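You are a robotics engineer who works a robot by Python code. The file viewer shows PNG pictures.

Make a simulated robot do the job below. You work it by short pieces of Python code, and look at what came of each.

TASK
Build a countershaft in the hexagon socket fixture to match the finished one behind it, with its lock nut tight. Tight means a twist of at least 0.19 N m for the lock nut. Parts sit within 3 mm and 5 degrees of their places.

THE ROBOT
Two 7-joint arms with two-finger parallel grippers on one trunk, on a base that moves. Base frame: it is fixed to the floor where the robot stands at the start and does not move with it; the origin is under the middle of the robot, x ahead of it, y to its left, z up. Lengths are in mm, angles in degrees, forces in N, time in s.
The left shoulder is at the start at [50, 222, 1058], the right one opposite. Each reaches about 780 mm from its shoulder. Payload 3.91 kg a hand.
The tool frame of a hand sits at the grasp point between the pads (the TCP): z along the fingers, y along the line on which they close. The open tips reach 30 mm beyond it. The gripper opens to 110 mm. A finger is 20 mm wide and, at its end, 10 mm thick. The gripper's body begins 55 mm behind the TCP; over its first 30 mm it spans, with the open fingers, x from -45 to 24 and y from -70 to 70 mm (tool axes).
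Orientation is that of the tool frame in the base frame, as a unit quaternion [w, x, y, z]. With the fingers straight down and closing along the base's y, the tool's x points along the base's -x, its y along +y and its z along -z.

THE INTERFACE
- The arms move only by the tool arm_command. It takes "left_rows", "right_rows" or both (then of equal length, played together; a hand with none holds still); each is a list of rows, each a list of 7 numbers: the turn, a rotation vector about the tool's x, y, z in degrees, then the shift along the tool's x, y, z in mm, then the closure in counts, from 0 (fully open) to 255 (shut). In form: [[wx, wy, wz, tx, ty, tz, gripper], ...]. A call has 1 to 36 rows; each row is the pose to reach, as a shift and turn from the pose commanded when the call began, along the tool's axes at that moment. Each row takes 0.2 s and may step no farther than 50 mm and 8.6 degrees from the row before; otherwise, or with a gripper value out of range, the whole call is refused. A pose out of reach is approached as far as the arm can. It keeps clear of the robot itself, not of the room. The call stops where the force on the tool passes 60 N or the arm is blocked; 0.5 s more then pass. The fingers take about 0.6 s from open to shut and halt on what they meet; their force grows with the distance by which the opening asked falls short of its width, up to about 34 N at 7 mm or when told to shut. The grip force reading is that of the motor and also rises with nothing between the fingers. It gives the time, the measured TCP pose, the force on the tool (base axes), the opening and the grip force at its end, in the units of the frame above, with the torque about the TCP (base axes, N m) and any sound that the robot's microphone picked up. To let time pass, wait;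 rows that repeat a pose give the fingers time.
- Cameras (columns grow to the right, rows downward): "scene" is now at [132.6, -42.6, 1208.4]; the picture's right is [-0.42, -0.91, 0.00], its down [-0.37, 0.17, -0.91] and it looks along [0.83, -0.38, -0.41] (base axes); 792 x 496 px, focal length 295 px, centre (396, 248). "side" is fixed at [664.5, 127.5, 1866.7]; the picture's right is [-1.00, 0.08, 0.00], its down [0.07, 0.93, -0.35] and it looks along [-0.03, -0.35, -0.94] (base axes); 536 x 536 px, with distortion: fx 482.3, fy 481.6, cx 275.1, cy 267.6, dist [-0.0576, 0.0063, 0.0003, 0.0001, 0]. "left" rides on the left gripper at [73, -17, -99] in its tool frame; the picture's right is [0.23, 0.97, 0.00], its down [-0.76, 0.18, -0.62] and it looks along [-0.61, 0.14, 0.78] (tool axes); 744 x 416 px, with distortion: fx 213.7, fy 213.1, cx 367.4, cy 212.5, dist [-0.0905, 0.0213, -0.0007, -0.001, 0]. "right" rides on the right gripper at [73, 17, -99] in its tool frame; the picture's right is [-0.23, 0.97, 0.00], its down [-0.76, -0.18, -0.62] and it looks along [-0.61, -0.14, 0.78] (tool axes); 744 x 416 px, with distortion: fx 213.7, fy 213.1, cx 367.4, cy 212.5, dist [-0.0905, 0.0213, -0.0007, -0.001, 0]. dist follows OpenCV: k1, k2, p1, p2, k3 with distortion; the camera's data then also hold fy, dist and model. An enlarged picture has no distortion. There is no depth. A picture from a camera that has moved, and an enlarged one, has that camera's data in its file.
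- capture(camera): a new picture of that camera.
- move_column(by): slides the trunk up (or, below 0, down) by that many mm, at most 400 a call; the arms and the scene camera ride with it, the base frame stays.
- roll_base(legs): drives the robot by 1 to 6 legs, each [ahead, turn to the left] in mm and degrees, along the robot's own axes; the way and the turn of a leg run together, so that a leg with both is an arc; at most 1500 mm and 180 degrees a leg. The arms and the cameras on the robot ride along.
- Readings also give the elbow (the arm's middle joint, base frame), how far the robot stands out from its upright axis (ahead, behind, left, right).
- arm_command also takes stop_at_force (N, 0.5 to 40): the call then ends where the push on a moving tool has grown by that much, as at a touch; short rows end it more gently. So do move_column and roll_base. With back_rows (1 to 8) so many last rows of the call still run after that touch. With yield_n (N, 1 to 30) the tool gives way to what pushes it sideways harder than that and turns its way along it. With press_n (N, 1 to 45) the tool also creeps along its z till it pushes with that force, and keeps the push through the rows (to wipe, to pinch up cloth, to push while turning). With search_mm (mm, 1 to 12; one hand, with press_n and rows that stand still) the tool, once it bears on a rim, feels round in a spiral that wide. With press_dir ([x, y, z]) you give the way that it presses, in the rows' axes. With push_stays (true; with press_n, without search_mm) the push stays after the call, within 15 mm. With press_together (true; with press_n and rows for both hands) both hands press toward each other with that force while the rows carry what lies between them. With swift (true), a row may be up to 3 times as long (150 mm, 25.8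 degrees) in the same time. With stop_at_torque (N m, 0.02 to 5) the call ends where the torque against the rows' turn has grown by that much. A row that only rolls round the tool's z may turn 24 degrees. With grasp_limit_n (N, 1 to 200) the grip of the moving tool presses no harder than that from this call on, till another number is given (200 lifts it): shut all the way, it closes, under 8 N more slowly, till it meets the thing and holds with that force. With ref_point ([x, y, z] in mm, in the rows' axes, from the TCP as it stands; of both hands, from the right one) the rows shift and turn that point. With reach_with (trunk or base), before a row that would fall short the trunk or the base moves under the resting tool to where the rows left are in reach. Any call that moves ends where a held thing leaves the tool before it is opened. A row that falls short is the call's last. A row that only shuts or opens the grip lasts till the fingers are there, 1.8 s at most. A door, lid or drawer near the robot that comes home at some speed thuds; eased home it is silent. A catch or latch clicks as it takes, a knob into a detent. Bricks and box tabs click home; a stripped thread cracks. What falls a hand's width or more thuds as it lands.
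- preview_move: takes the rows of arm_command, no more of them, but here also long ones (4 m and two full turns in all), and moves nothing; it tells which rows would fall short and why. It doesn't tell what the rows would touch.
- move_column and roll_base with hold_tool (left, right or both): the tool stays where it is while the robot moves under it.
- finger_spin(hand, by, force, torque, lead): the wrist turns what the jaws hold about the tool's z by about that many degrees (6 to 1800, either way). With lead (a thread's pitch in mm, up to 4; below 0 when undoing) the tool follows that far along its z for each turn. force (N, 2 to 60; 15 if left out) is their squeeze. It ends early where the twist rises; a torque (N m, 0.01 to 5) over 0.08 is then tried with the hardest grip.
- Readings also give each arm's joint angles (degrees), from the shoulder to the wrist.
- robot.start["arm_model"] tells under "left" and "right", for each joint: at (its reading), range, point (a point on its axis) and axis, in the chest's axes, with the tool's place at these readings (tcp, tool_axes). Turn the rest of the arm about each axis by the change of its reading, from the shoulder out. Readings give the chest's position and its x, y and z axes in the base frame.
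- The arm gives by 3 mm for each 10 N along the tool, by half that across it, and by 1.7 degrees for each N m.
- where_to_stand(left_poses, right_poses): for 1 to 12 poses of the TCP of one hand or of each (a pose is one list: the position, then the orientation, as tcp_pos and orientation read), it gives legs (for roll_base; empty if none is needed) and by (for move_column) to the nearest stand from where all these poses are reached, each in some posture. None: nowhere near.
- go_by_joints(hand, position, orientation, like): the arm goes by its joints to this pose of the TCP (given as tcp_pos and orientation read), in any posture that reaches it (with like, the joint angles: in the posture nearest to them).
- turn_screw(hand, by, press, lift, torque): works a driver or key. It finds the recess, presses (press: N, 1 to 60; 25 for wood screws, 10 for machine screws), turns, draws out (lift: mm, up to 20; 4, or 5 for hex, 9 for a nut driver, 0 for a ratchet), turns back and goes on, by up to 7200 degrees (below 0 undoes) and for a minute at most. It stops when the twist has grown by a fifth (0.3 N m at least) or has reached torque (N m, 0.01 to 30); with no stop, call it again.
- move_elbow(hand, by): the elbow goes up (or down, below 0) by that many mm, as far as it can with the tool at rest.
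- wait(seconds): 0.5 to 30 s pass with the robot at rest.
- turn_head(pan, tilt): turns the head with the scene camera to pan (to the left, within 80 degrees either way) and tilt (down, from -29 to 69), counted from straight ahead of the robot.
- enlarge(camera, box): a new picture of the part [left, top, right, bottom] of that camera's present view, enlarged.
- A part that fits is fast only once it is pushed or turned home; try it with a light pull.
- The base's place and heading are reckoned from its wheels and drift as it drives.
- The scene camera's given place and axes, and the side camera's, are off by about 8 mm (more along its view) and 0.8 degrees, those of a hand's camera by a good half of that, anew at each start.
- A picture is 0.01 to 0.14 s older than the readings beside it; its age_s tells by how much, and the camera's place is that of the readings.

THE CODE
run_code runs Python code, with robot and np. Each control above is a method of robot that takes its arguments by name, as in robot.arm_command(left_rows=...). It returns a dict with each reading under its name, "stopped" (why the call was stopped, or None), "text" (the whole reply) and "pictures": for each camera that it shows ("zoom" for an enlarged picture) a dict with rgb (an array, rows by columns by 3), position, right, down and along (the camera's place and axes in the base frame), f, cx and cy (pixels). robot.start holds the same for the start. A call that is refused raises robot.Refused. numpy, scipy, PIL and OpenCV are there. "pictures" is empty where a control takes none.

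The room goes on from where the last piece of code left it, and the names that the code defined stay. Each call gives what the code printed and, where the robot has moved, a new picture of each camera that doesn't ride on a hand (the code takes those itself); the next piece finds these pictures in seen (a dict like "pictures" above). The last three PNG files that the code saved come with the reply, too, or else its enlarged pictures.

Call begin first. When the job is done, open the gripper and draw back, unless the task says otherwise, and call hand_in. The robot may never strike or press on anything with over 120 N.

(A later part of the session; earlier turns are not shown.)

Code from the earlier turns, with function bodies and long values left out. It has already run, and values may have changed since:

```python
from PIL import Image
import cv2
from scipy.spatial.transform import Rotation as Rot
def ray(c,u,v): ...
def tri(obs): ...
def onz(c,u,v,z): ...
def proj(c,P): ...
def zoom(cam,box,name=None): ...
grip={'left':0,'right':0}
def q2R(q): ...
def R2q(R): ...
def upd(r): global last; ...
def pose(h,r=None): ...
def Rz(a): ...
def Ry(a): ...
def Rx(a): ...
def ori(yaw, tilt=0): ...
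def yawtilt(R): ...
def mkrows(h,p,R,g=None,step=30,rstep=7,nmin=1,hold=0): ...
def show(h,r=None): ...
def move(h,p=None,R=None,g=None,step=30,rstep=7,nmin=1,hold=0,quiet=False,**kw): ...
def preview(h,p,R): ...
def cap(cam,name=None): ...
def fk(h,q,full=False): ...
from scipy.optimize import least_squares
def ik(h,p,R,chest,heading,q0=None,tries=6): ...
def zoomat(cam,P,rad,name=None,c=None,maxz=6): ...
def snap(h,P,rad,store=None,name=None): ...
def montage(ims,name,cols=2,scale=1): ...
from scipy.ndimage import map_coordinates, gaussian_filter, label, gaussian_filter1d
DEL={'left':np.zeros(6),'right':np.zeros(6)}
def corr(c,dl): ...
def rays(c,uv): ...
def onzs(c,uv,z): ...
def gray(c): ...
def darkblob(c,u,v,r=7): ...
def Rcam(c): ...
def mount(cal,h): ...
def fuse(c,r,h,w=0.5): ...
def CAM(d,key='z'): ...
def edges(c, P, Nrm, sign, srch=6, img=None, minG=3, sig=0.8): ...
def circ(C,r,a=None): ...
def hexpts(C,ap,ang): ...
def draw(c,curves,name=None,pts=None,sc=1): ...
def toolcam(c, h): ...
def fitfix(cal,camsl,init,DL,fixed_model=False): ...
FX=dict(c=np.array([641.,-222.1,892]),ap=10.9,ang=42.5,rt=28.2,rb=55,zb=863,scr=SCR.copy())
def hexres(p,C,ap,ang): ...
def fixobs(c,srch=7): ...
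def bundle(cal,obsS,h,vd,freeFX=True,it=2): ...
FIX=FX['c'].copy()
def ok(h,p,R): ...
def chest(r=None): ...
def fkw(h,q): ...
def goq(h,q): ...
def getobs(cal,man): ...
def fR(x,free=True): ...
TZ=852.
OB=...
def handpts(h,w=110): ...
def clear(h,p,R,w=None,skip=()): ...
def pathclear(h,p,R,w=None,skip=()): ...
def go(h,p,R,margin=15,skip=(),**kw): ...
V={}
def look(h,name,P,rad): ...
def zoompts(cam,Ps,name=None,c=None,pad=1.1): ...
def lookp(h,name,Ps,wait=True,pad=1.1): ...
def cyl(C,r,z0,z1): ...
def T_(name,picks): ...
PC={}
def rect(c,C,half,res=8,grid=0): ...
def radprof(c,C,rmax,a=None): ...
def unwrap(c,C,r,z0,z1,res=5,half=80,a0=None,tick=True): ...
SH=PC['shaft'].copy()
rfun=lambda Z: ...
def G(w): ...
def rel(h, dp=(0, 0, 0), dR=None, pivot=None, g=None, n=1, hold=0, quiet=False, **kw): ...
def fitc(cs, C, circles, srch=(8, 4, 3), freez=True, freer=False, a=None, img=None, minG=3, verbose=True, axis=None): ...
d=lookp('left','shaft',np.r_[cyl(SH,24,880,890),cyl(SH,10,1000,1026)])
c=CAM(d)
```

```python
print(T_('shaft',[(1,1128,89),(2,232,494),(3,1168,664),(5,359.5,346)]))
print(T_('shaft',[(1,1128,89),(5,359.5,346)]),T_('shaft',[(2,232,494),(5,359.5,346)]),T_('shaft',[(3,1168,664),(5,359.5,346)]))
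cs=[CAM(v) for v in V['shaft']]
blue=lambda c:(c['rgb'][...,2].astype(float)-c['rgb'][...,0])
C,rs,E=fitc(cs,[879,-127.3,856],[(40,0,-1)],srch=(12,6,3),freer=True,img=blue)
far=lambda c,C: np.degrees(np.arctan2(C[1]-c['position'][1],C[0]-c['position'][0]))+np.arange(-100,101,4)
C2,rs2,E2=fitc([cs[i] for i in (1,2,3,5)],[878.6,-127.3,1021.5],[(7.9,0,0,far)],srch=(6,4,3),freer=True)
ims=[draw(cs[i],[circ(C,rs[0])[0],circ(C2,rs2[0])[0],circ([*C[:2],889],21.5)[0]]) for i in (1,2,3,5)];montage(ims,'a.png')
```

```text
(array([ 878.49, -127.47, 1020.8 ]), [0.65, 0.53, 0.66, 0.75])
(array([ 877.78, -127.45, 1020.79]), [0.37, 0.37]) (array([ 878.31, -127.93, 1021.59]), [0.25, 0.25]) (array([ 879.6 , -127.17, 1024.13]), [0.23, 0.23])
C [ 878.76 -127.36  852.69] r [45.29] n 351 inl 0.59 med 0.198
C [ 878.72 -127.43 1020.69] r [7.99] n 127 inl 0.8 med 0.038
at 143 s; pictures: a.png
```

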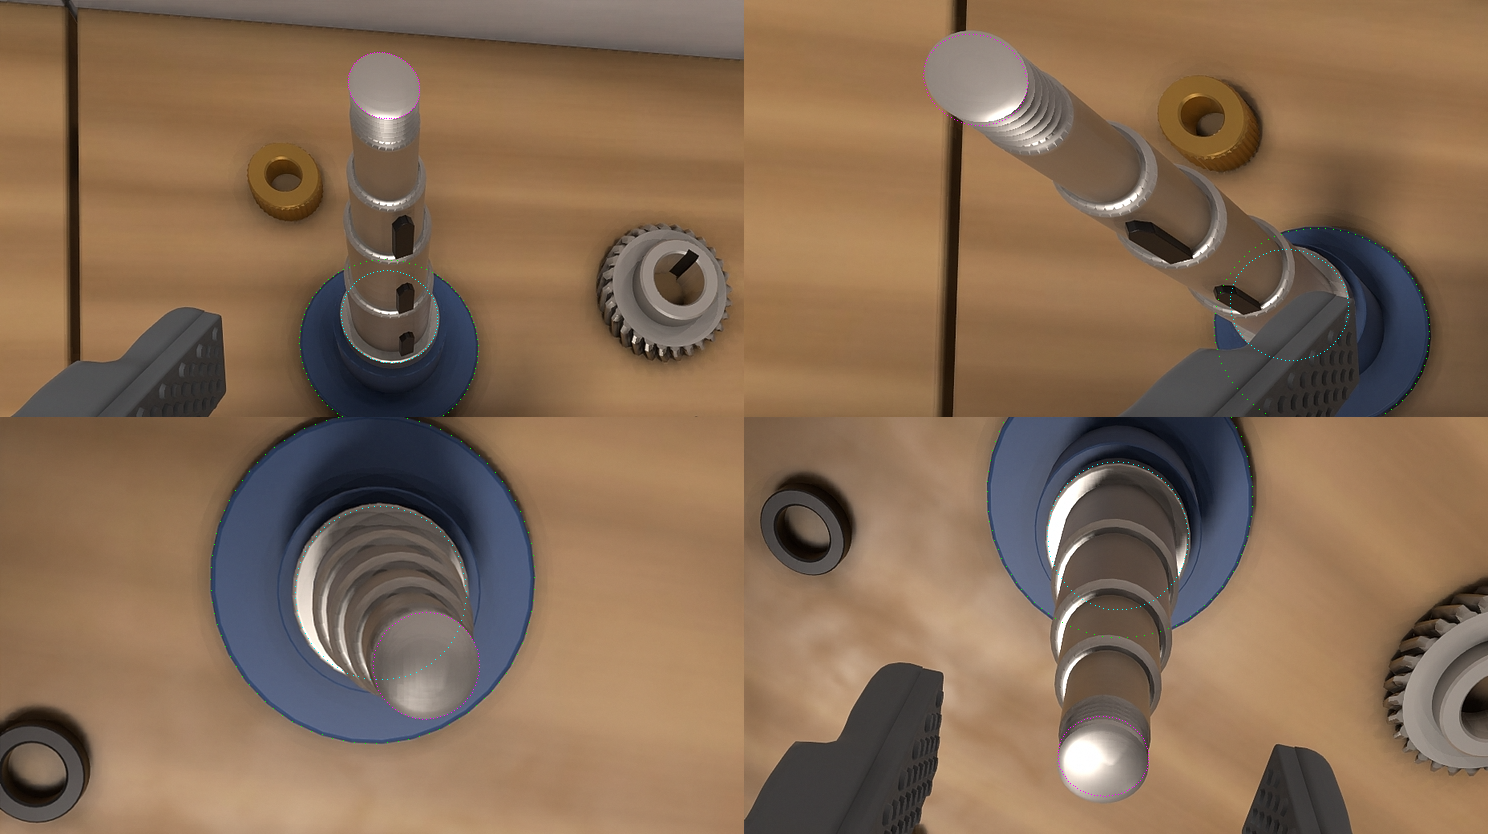

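```python
SH=np.array([878.7,-127.4,1021.])
p,R=pose('left')
rel('left',np.array([878.5,-127.4,999.5])-p,n=6,stop_at_force=6)
rel('left',g=G(30));
rel('left',g=255,hold=2,grasp_limit_n=200)
d=lookp('left','shaft_h',np.r_[cyl(SH,24,880,890),cyl(SH,10,1000,1026)])
pg,Rg=pose('left');print(robot.wait(seconds=1)['left_contact_force'])
rel('left',[0,0,6],n=3,hold=2)
Image.fromarray(d['z']['rgb']).save('a.png')
zoom('scene',[230,130,380,245],'b.png');
```

```text
left t 145.1 p [ 878.6 -127.4  999. ] ytr (3.9, -0.12, 0.11) F [0.3, -0.5, -0.1] T [-0.01, 0.0, 0.03] w 55.9 gf 0.1 j [117.9, 35.4, -114.7, 66.0, -66.3, 92.5, 58.8] stop None {}
left t 145.7 p [ 878.6 -127.2  999. ] ytr (3.9, -0.12, 0.11) F [-0.2, 0.1, 0.5] T [-0.01, 0.01, 0.02] w 30.2 gf 0.0 j [117.9, 35.4, -114.7, 66.0, -66.3, 92.5, 58.8] stop None {}
left t 146.7 p [ 878.5 -127.5  999.1] ytr (3.9, -0.12, 0.11) F [-0.3, -1.3, -0.3] T [0.08, 0.01, 0.0] w 21.5 gf 33.7 j [117.9, 35.4, -114.7, 65.9, -66.3, 92.6, 58.8] stop None {}
[0.4, -1.3, 0.3]
left t 149.2 p [ 880.6 -128.9 1003.3] ytr (4.01, -0.23, -0.12) F [-0.8, 0.9, -7.9] T [0.15, 0.08, 0.02] w 21.5 gf 34.0 j [118.1, 34.9, -114.5, 65.1, -66.2, 93.2, 58.5] stop None {}
at 149 s; pictures: scene, side, a.png, b.png
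```

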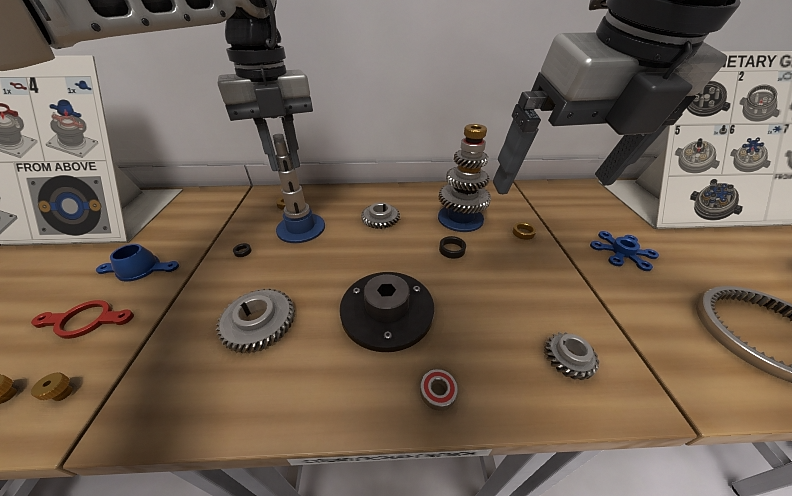

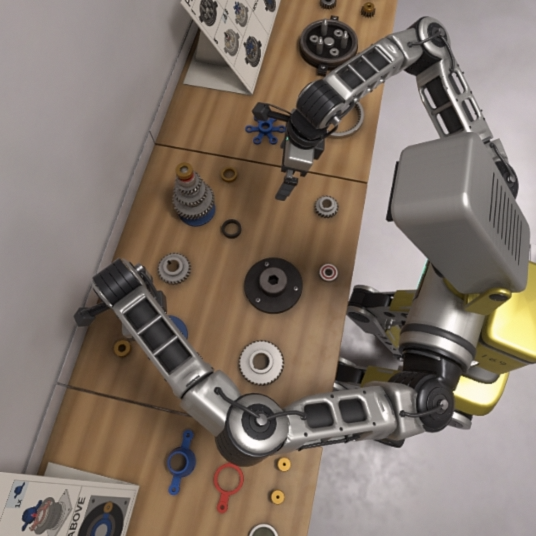

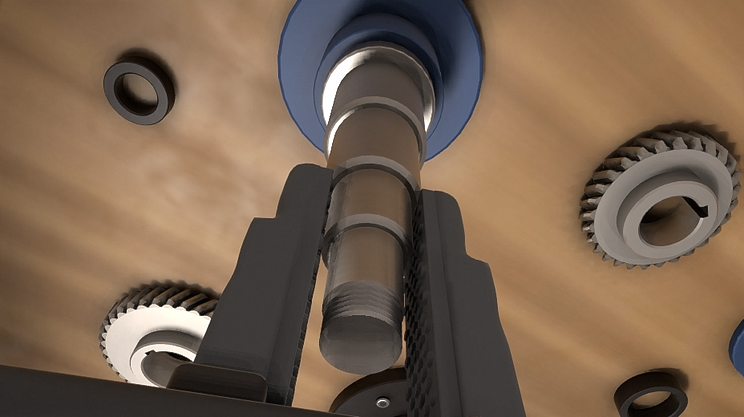

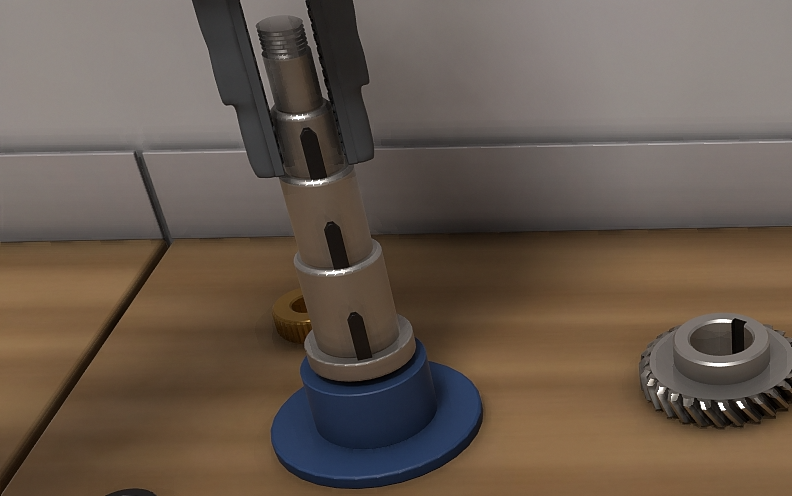

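```python
rel('left',[-1,0.7,20],n=5)
rel('left',[0,0,50],n=6,hold=1)
zoom('scene',[220,90,380,245],'a.png');
d=lookp('left','shaft_h',np.r_[cyl(SH,24,950,960),cyl(SH,10,1070,1100)]);Image.fromarray(d['z']['rgb']).save('b.png')
```

```text
left t 150.6 p [ 878.1 -128.  1025.6] ytr (4.01, -0.12, 0.11) F [0.1, -0.6, -8.2] T [0.02, -0.01, -0.01] w 21.5 gf 33.8 j [119.7, 34.2, -113.7, 63.3, -65.6, 95.8, 57.8] stop None {}
left t 152.2 p [ 877.7 -128.1 1074.8] ytr (4.01, -0.12, 0.11) F [0.3, 0.4, -7.5] T [0.01, 0.02, -0.04] w 21.5 gf 33.9 j [122.7, 30.7, -112.0, 55.9, -64.5, 102.2, 55.1] stop None {}
at 153 s; pictures: scene, side, a.png, b.png
```

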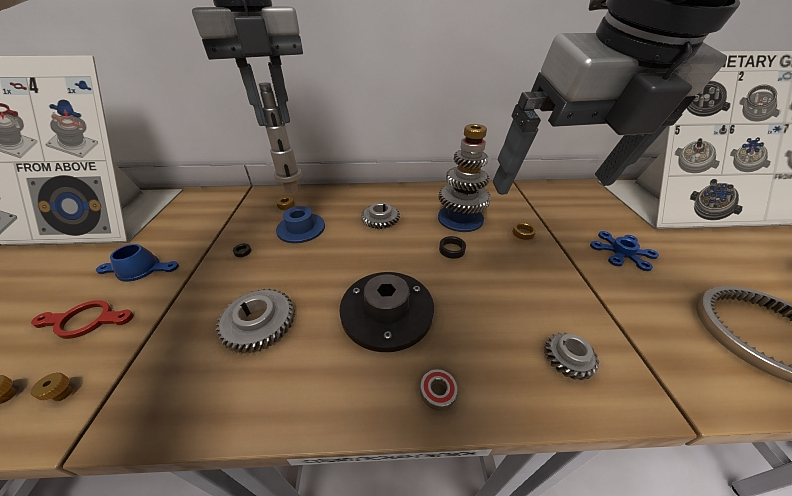

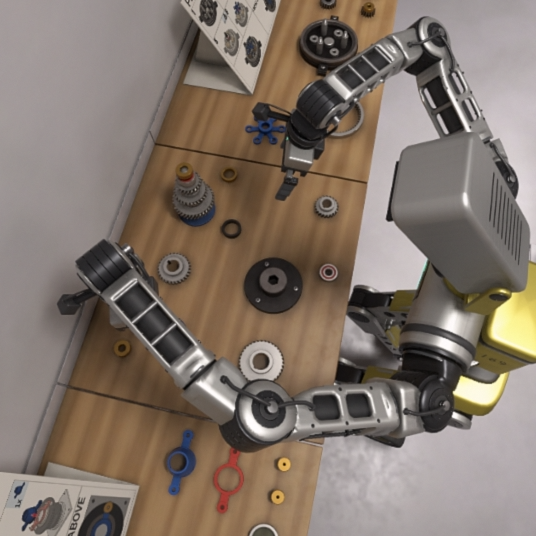

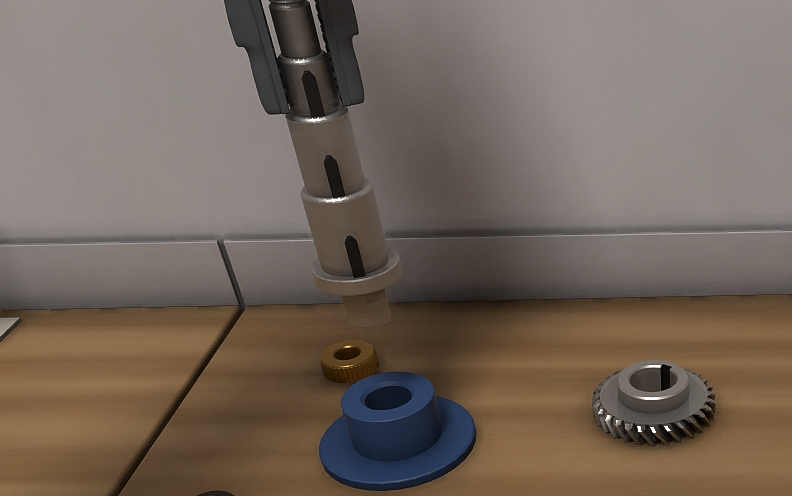

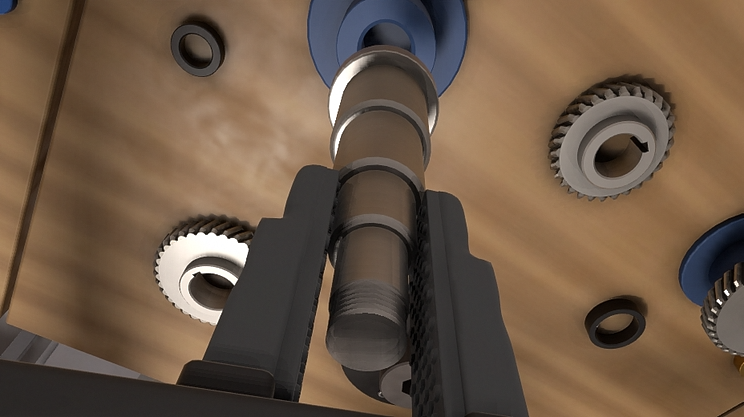

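```python
OB['shaft']=[(SH[:2],[(TZ,TZ+8,46),(TZ,884,26)])]
go('right',[570,-510,1060],ori(-15,15))
go('left',[760,-170,1110],ori(-30,0),step=15)
go('left',[641,-222,1130],ori(-80,0),step=15)
upd(robot.turn_head(pan=10,tilt=40))
sc=cap('scene');p,R=pose('left');print(sc['position'])
z1=zoompts('scene',cyl(p,30,p[2]-150,p[2]-70),'a.png')
```

```text
right t 154.6 p [ 570.1 -508.6 1060.4] ytr (-14.91, 14.91, -0.33) F [-0.2, 0.2, 1.1] T [-0.01, 0.01, 0.0] w 110.1 gf 0.1 j [117.9, 50.1, -90.5, 101.1, -77.3, 94.8, 38.8] stop None {}
left t 156.8 p [ 759.4 -170.4 1110.2] ytr (-29.8, -0.28, -0.16) F [-1.5, 0.7, -7.8] T [-0.01, 0.01, 0.0] w 21.5 gf 34.1 j [129.7, 31.7, -104.4, 78.7, -58.6, 104.1, 45.3] stop None {}
left t 159.0 p [ 641.6 -220.7 1128.5] ytr (-80.34, 0.16, 0.01) F [0.2, -0.1, -6.7] T [-0.05, 0.02, 0.02] w 21.5 gf 34.0 j [129.5, 23.9, -91.2, 88.6, -53.6, 104.7, 17.6] stop None {}
[ 396.4 -152.3 1180.7]
at 160 s; pictures: scene, side, a.png
```

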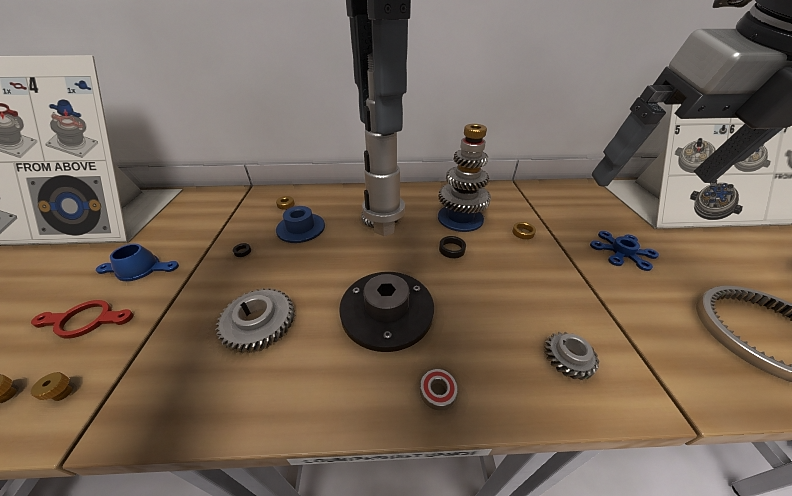

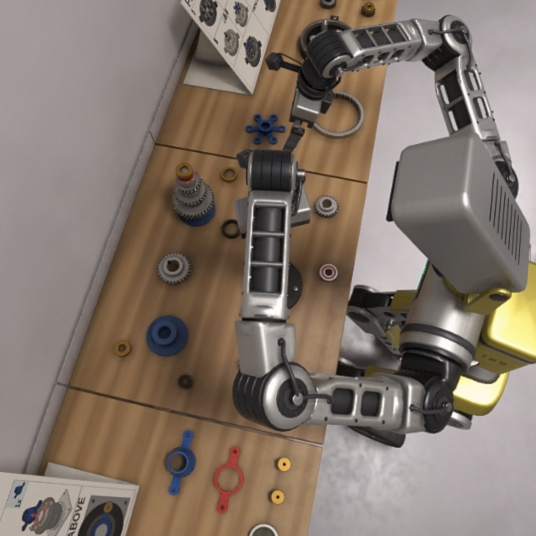

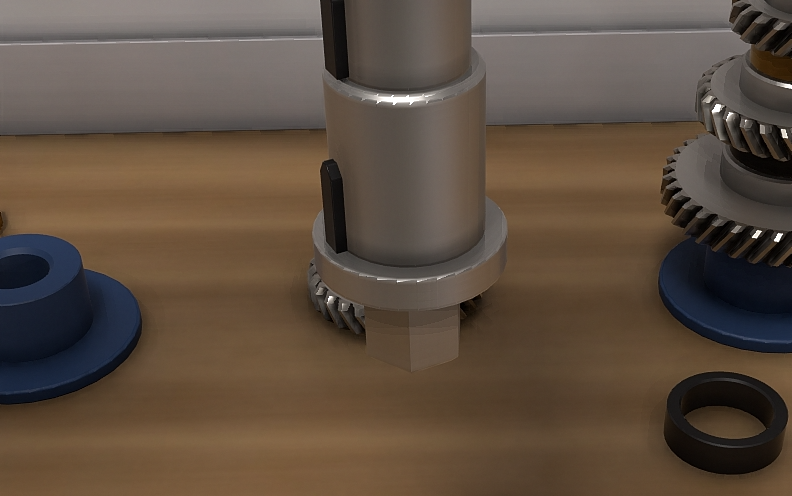

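```python
zf=zoompts('scene',cyl(FIX,62,850,895))
sc=cap('scene')
kn=[(PC['bearing'],(438.5,385.5)),(PC['small'],(574,346)),(PC['big'],(254.5,309)),(PC['blk2'],(242,247)),(PC['brass'],(524,229)),(PC['blk'],(452,242)),(FIX,(386.5,290)),(FX['scr'][0],(356,290)),(FX['scr'][1],(387.5,335)),(FX['scr'][2],(417,288.5)),(np.array([973.7,-105.6,862]),(285,201))]
f=lambda dl: np.r_[np.concatenate([proj(corr(sc,dl),P)[0]-uv for P,uv in kn]),dl[:3]/10,dl[3:]/1]
s=least_squares(f,np.zeros(6));print(s.x,s.fun);DEL['scene']=s.x.copy()
def regfix(c,sp=1.0,sr=0.15,srch=(8,4,3),scr=True,hexa=True,circa=None,verbose=True):
    # register a zoom picture on the fixture; returns 6-dof delta
    dl=np.zeros(6)
    for sr_ in srch:
        cc=corr(c,dl);eh=np.zeros((0,2))
        if hexa: P,N=hexpts(FX['c'],FX['ap'],FX['ang']);eh,_=edges(cc,P,N,+1,sr_,minG=5)
        P,N=circ(FX['c'],FX['rt'],circa);ec,_=edges(cc,P,N,-1,sr_,minG=3)
        sb=[]
        if scr:
            for k in range(3):
                u,v=proj(cc,FX['scr'][k])[0]
                try: b=darkblob(c,u,v,7)
                except Exception: b=None
                if b is not None and np.hypot(b[0]-u,b[1]-v)<sr_: sb.append((k,b))
        def f(x):
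            c2=corr(c,x);C=FX['c']
            r=np.concatenate([hexres(onzs(c2,eh,C[2]),C,FX['ap'],FX['ang'])/0.15 if len(eh) else [],(np.linalg.norm(onzs(c2,ec,C[2])[:,:2]-C[:2],axis=1)-FX['rt'])/0.2]+[(onzs(c2,b,FX['scr'][k,2])[0,:2]-FX['scr'][k,:2])/0.12 for k,b in sb])
            return np.r_[np.sign(r)*np.sqrt(np.log1p(r*r)),x[:3]/sp,x[3:]/sr]
        s=least_squares(f,dl+1e-3);dl=s.x
    if verbose: print('reg',dl,len(eh),len(ec),len(sb),round(s.cost,1))
    return dl
dl=regfix(corr(zf,DEL['scene']))
cs_=corr(corr(z1,DEL['scene']),dl)
cf=corr(corr(zf,DEL['scene']),dl)
draw(cf,[hexpts(FX['c'],FX['ap'],FX['ang'])[0],circ(FX['c'],FX['rt'])[0],FX['scr']],'a.png')
p,R=pose('left')
zz=zoompts('scene',cyl(p,22,p[2]-142,p[2]-108));cz=corr(corr(zz,DEL['scene']),dl)
def hexcorn(C,ap,ang): return circ(C,ap/np.cos(np.pi/6),ang+30+60*np.arange(6))[0]
im=draw(cz,[circ(p-[0,0,109],22)[0],circ(p-[0,0,117],22)[0],hexpts(p-[0,0,139],10.7,130)[0]]);
Image.fromarray(np.clip(im.astype(float)*1.8-40,0,255).astype(np.uint8)).save('b.png')
```

```text
[-2.64 -1.23 -9.41 -0.58  0.49  0.48] [ 0.05  1.11 -0.05 -0.26 -0.41 -0.58  0.39  1.61  0.02 -0.61  0.42  2.1  -0.09 -0.25  0.34 -0.3   0.11 -0.99 -0.53 -0.68 -0.17 -1.11 -0.26 -0.12 -0.94 -0.58
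  0.49  0.48]
reg [ 0.09  1.11  1.65  0.09 -0.01 -0.  ] 48 70 3 22.2
at 160 s; pictures: a.png, b.png
```

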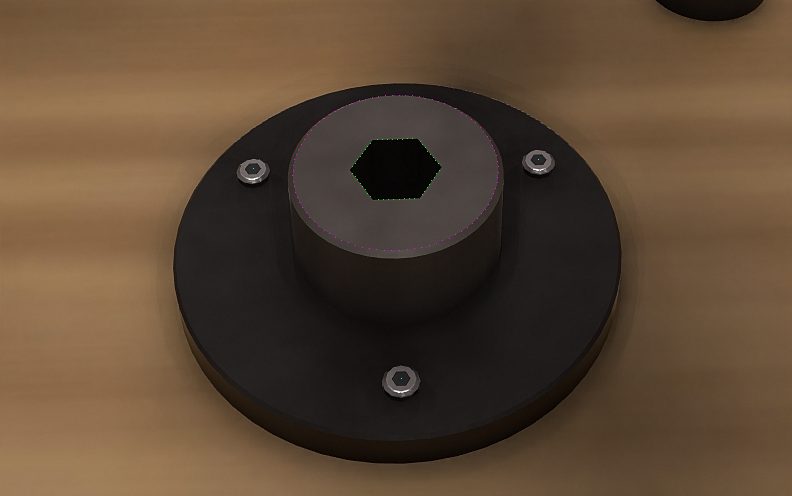

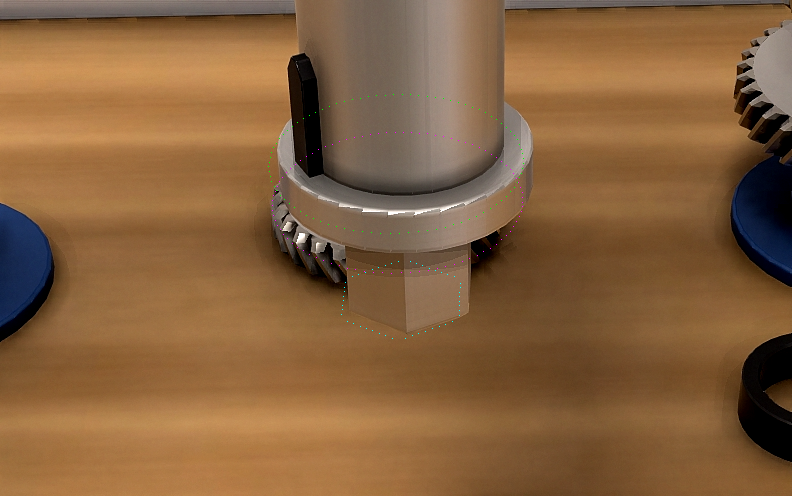

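```python
go('left',[640.8,-222.1,1090],ori(-167,0),step=15)
go('left',[640.8,-222.1,1043],ori(-167,0),step=8)
go('right',[610,-420,960],ori(10,35),g=G(20))
print(pathclear('right',[635,-345,905],ori(22,40)))
go('right',[635,-345,905],ori(22,40),step=15)
upd(robot.wait(seconds=0.5));show('left')
hv=np.r_[cyl(FIX,32,885,892),cyl(FIX,22,900,935)]
d=lookp('right','ins',hv);Image.fromarray(d['z']['rgb']).save('a.png')
zs=zoompts('scene',hv,'b.png')
```

```text
left t 163.0 p [ 639.4 -222.1 1092.2] ytr (-167.14, 0.03, -0.23) F [0.1, 0.4, -8.5] T [-0.02, -0.01, 0.02] w 21.5 gf 33.8 j [121.6, 25.6, -86.2, 94.7, -59.6, 103.8, -64.6] stop None {}
left t 164.7 p [ 640.1 -223.4 1043. ] ytr (-166.9, -0.13, 0.1) F [1.3, 0.1, -7.1] T [0.01, -0.01, 0.0] w 21.5 gf 34.5 j [116.8, 27.3, -88.5, 100.9, -63.9, 98.9, -62.4] stop None {}
right t 166.9 p [ 609.  -421.6  959.2] ytr (10.05, 35.04, 0.17) F [-0.2, -0.4, 1.4] T [0.02, 0.0, -0.03] w 20.3 gf 0.1 j [102.8, 53.1, -92.6, 122.1, -98.5, 62.6, 34.7] stop None {}
('table', 23.6)
right t 168.8 p [ 635.7 -345.9  905. ] ytr (21.95, 39.9, -0.0) F [0.6, 0.4, -0.7] T [0.0, -0.04, 0.0] w 20.3 gf 0.1 j [95.3, 43.0, -97.1, 121.9, -111.4, 50.8, 37.0] stop None {}
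left t 169.3 p [ 640.5 -223.3 1043.3] ytr (-166.9, -0.14, 0.21) F [-0.5, -0.1, -7.4] T [0.01, -0.03, 0.05] w 21.5 gf 34.2 j [116.9, 27.3, -88.5, 100.9, -63.9, 98.9, -62.4] stop None {}
at 170 s; pictures: scene, side, a.png, b.png
```

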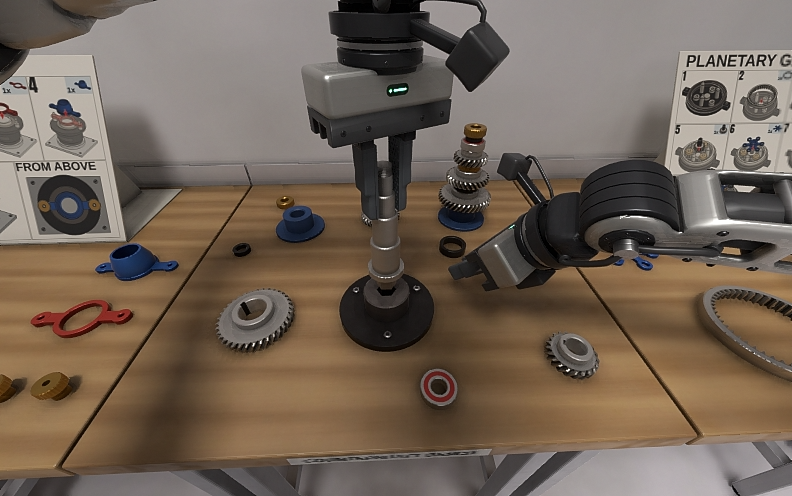

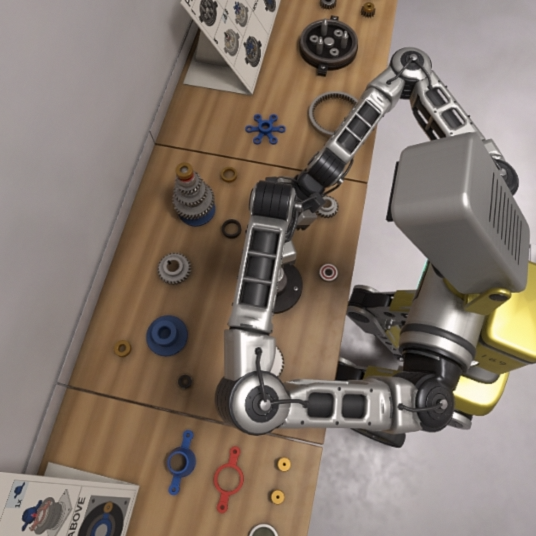

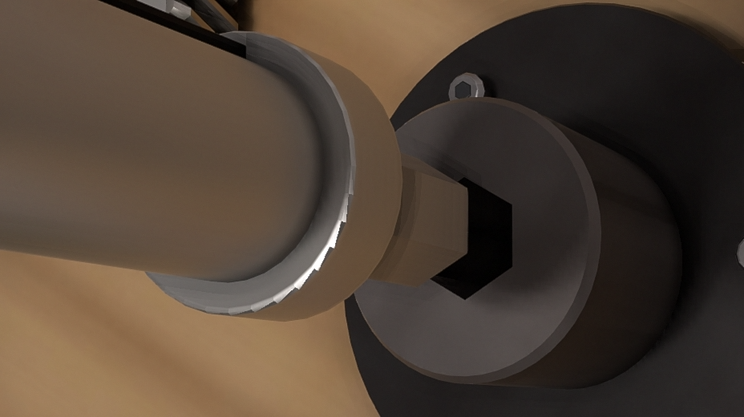

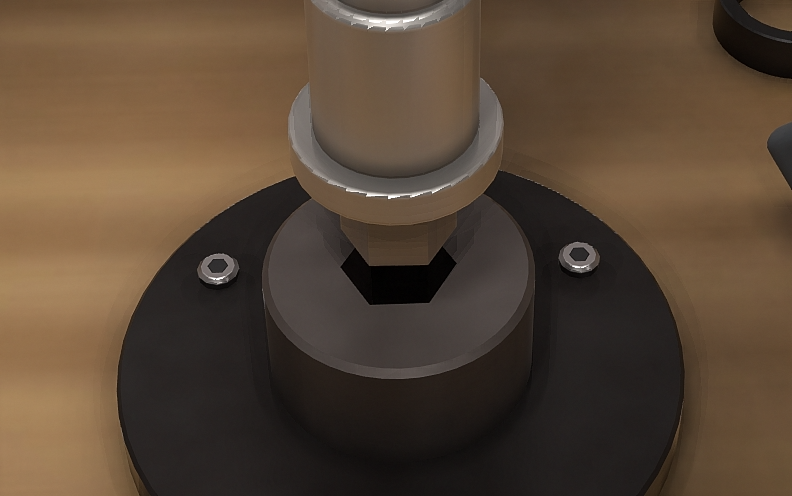

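```python
def hexside(C,ap,ang,ks,lim=.45,n_=10):
    P=[];N=[]
    for k in ks:
        a=np.radians(ang+60*k);nn=np.array([np.cos(a),np.sin(a),0]);t_=np.array([-nn[1],nn[0],0])
        for u in np.linspace(-lim,lim,n_): P.append(np.array(C)+ap*nn+u*ap*t_);N.append(nn)
    return np.array(P),np.array(N)
def reg2(c,ks,sp=1.0,sr=0.1,srch=(10,5,3),verbose=True):
    dl=np.zeros(6);a0=np.degrees(np.arctan2(*(c['position']-FIX)[1::-1]))
    for sr_ in srch:
        cc=corr(c,dl);eh=np.zeros((0,2))
        if ks: eh,_=edges(cc,*hexside(FX['c'],FX['ap'],FX['ang'],ks),+1,sr_,minG=4)
        ec,_=edges(cc,*circ(FX['c'],FX['rt'],a0+np.arange(-110,111,4)),-1,min(sr_,4),minG=1.5)
        def f(x):
            c2=corr(c,x);C=FX['c']
            r=np.concatenate([hexres(onzs(c2,eh,C[2]),C,FX['ap'],FX['ang'])/0.12 if len(eh) else [],(np.linalg.norm(onzs(c2,ec,C[2])[:,:2]-C[:2],axis=1)-FX['rt'])/0.3])
            return np.r_[np.sign(r)*np.sqrt(np.log1p(r*r)),x[:3]/sp,x[3:]/sr]
        s=least_squares(f,dl+1e-3);dl=s.x
    if verbose: print('reg',dl,len(eh),len(ec),round(s.cost,1))
    return corr(c,dl)
DS=dl.copy()
cS=reg2(corr(corr(zs,DEL['scene']),DS),[1,2,3]);cR=reg2(CAM(d),[3,4])
# hand-picked corners of the stub's lower end
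obs=[(cS,(369,265),133),(cS,(427,264),193),(cR,(468,188),313),(cR,(467,253),253)]
def f(x):
    return np.concatenate([proj(c,x[:3]+x[4]/np.cos(np.pi/6)*np.array([np.cos(np.radians(a+x[3])),np.sin(np.radians(a+x[3])),0]))[0]-uv for c,uv,a in obs])
s=least_squares(f,np.r_[FIX+[0,0,10],0,10.5]);print(s.x-np.r_[FIX,0,0],s.fun)
X=s.x
ims=[draw(c,[hexpts(FX['c'],FX['ap'],FX['ang'])[0],circ(FX['c'],FX['rt'])[0],hexpts(X[:3],X[4],43+X[3])[0]],sc=2) for c in (cS,cR)]
montage([ims[0][300:800,400:1200],ims[1][150:750,600:1300]],'a.png')
```

```text
reg [-0.02  0.11  0.19  0.02 -0.   -0.  ] 30 35 1.9
reg [ 0.52  0.18 -0.25  0.    0.01 -0.  ] 20 27 1.2
[ 0.68 -0.59 11.2  -1.58 10.72] [-0.19 -0.11  0.32  0.23  0.09  0.19 -0.16 -0.32]
at 170 s; pictures: a.png
```

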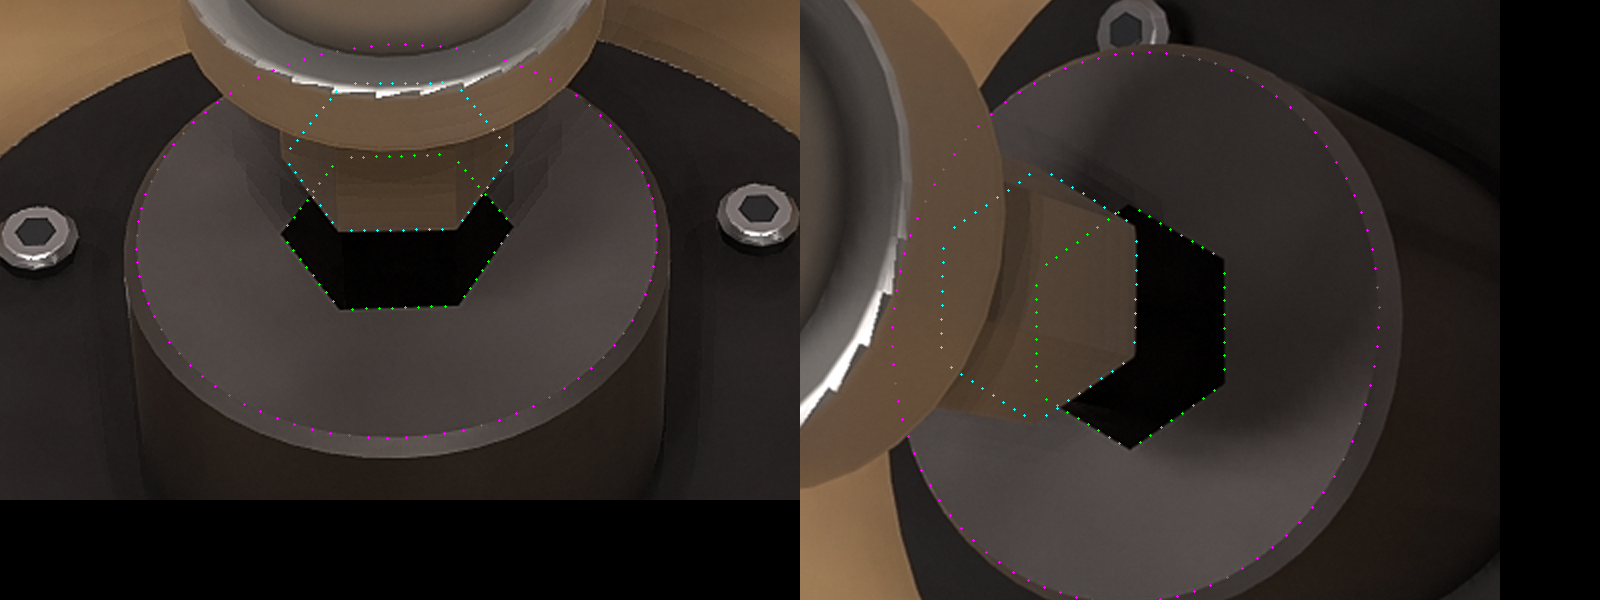

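```python
def meashex(X,name='a.png'):
    d=lookp('right','ins',hv);zs=zoompts('scene',hv)
    cS=reg2(corr(corr(zs,DEL['scene']),DS),[1,2,3],srch=(6,3,2));cR=reg2(CAM(d),[3,4],srch=(6,3,2))
    X=X.copy()
    for sr in (5,3,2):
        E=[(c,edges(c,*hexside(X[:3],X[4],43+X[3],ks),-1,sr,minG=4)[0]) for c,ks in((cS,[1,2,3]),(cR,[3,4,5]))]
        f=lambda x: np.r_[np.concatenate([hexres(onzs(c,e,x[2]),x[:3],x[4],43+x[3]) for c,e in E if len(e)]),(x[4]-10.65)*1]
        s=least_squares(f,X,loss='cauchy',f_scale=0.1);X=s.x
    print('stub',X-np.r_[FIX,0,0],[len(e) for c,e in E],np.median(abs(s.fun)))
    ims=[draw(c,[hexpts(FX['c'],FX['ap'],FX['ang'])[0],circ(FX['c'],FX['rt'])[0],hexpts(X[:3],X[4],43+X[3])[0]],sc=2) for c in (cS,cR)]
    montage([ims[0][300:800,400:1200],ims[1][150:750,600:1300]],name)
    return X
rel('left',[-0.68,0.59,-8],Rz(1.5),n=4,hold=1)
X=meashex(np.r_[FIX+[0,0,3.2],0,10.65])
```

```text
left t 170.8 p [ 640.7 -221.9 1035.1] ytr (-165.52, -0.16, 0.33) F [-0.4, 0.5, -6.8] T [-0.01, 0.0, 0.0] w 21.5 gf 33.9 j [116.2, 27.7, -89.1, 102.1, -64.5, 98.0, -60.5] stop None {}
reg [-0.03  0.1   0.17  0.02 -0.   -0.  ] 30 37 2.5
reg [ 0.65  0.25 -0.48 -0.01 -0.01  0.01] 20 28 1.0
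stub [-0.23  0.63  2.81  0.48 10.81] [29, 30] 0.018959892981134985
at 171 s; pictures: scene, side, a.png
```

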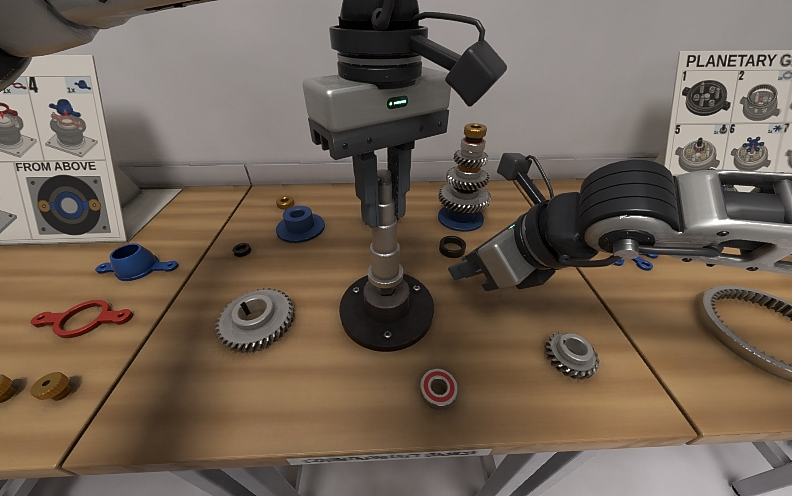

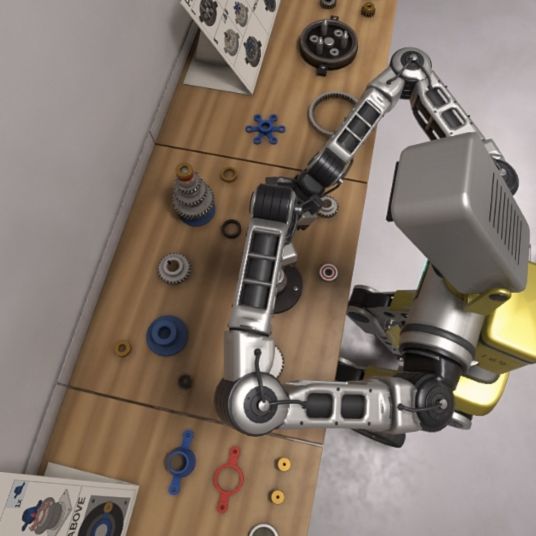

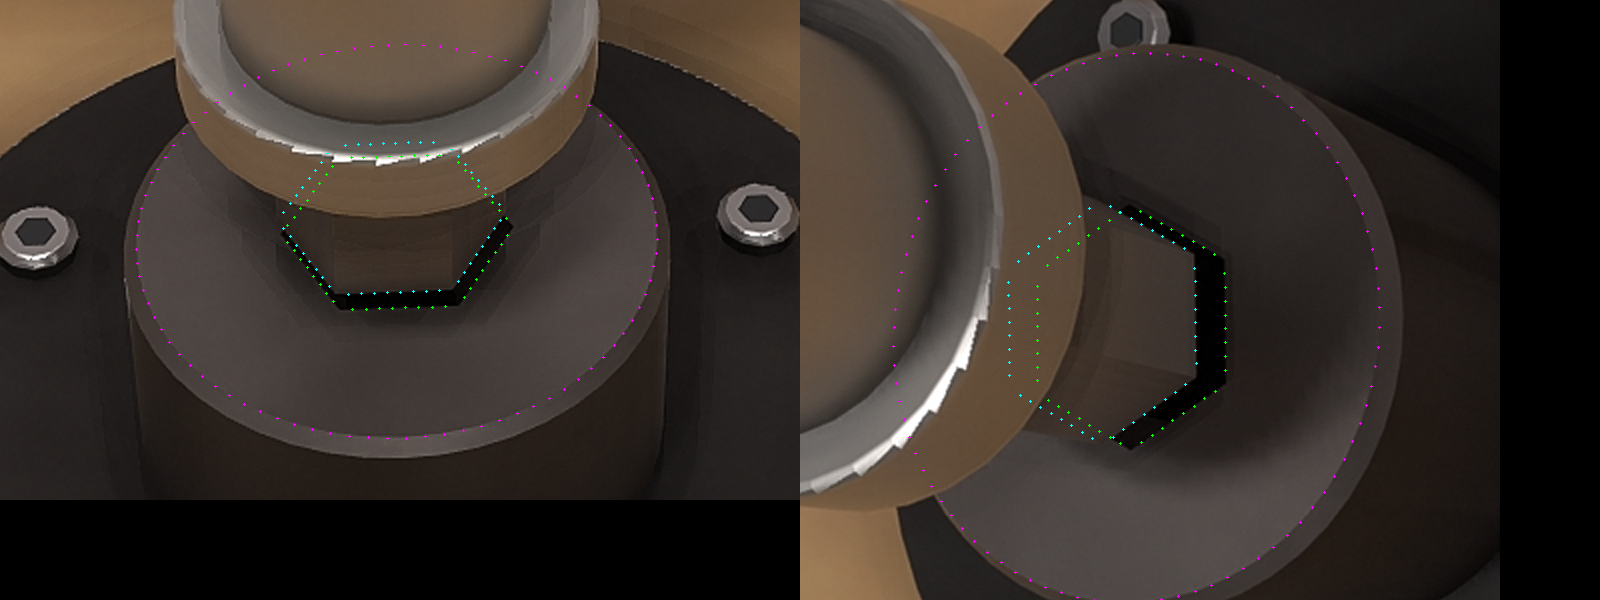

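```python
rel('left',[0.2,-0.55,-1.6],Rz(-0.3),n=2,hold=1)
X=meashex(np.r_[FIX+[0,0,1.2],0,10.75])
```

```text
left t 172.1 p [ 641.4 -222.1 1032.2] ytr (-165.52, -0.16, 0.33) F [0.0, -0.2, -7.5] T [-0.02, -0.02, -0.03] w 21.5 gf 34.5 j [116.0, 27.6, -89.1, 102.0, -64.7, 97.9, -60.5] stop None {}
reg [-0.03  0.09  0.16  0.02 -0.   -0.  ] 30 37 2.1
reg [ 0.62  0.24 -0.41 -0.   -0.    0.01] 17 27 0.7
stub [ 0.21 -0.08  1.39  0.44 10.78] [30, 30] 0.029764447550903128
at 173 s; pictures: scene, side, a.png
```

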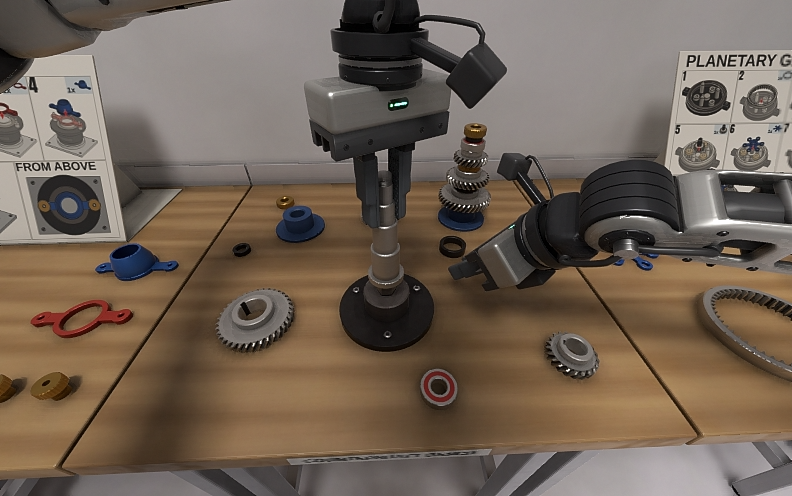

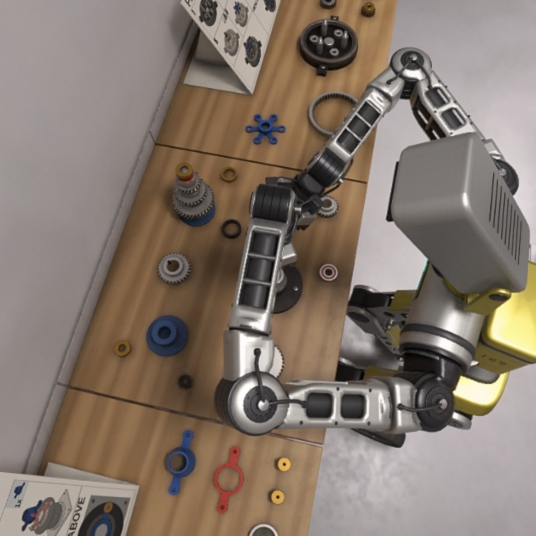

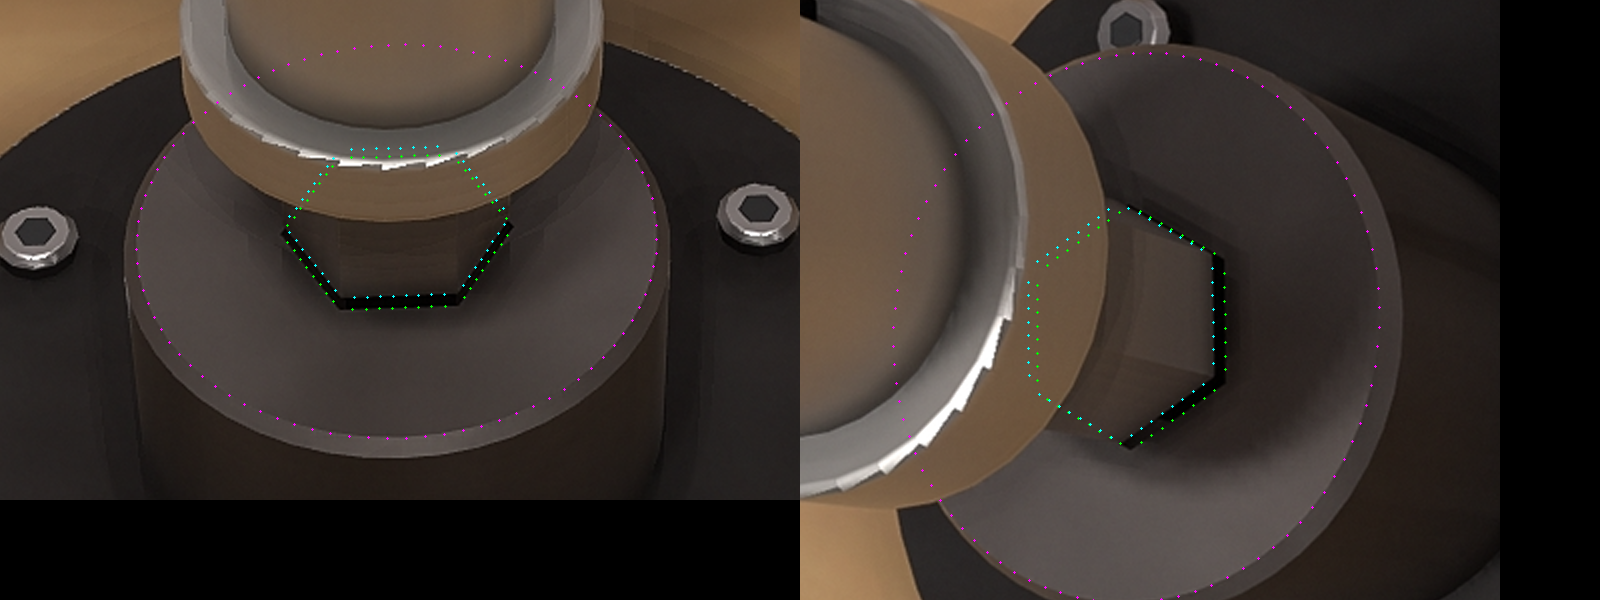

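```python
r=rel('left',[-0.15,0.05,-6],n=6,hold=1,stop_at_force=5)
if not r['stopped']:
    r=rel('left',[0,0,-26],n=13,hold=1,stop_at_force=10)
print(r['text'])
d=lookp('right','ins',hv);zs=zoompts('scene',hv);show('left')
montage([d['z']['rgb'],zs['rgb']],'a.png')
```

```text
left t 174.3 p [ 641.2 -222.9 1027.7] ytr (-165.52, -0.16, 0.33) F [-2.0, 0.3, -7.7] T [0.07, 0.13, 0.0] w 21.5 gf 33.7 j [115.4, 27.7, -89.5, 102.4, -65.2, 97.3, -60.4] stop None {}
left t 177.5 p [ 641.  -223.  1007.9] ytr (-165.52, -0.26, 0.2) F [0.4, 1.1, -5.3] T [-0.02, 0.03, -0.01] w 21.5 gf 34.1 j [113.9, 28.3, -91.2, 104.8, -67.1, 94.7, -59.7] stop stopped in row 13 (left hand): the force on the tool changed by as much as was asked; the commanded pose now lies on the row's line, as far along as the tool got {}
time_s: 177.5
left_tcp_pos: [641.0, -223.0, 1007.9]
left_orientation: [0.002, -0.126, 0.992, 0.002]
left_contact_force: [0.4, 1.1, -5.3]
left_torque: [-0.02, 0.03, -0.01]
left_width: 21.5
left_grasp_force: 34.1
left_joint angles: [113.9, 28.3, -91.2, 104.8, -67.1, 94.7, -59.7]
left_elbow: [701.0, 58.8, 1167.3]
right_tcp_pos: [635.5, -345.9, 905.0]
right_orientation: [-0.066, 0.923, 0.179, 0.335]
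right_contact_force: [0.1, 0.2, 0.1]
right_torque: [0.01, -0.01, 0.03]
right_width: 20.3
right_grasp_force: 0.0
right_joint angles: [95.1, 43.1, -97.2, 121.9, -111.5, 50.7, 37.0]
right_elbow: [321.7, -597.7, 1074.7]
left joints allow a turn about the tool's z of: [110.0, -270.0]
trunk travel left (down, up): [-301.0, 182.0]
robot x, y, heading: [275.4, -104.3, -28.4]
stands out: [467.0, 293.0, 401.0, 473.0]
chest position: [273.4, -103.6, 1058.7]
chest axes: [[0.8778, -0.479, -0.0003], [0.479, 0.8778, -0.0001], [0.0003, -0.0001, 1.0]]
head pan, tilt: [9.9, 40.0]
stopped in row 13 (left hand): the force on the tool changed by as much as was asked; the commanded pose now lies on the row's line, as far along as the tool got
left t 178.0 p [ 641.  -223.  1007.9] ytr (-165.52, -0.26, 0.2) F [-0.3, 0.0, -6.2] T [-0.02, 0.01, -0.01] w 21.5 gf 33.6 j [113.9, 28.3, -91.2, 104.8, -67.1, 94.7, -59.7] stop None {}
at 178 s; pictures: scene, side, a.png
```

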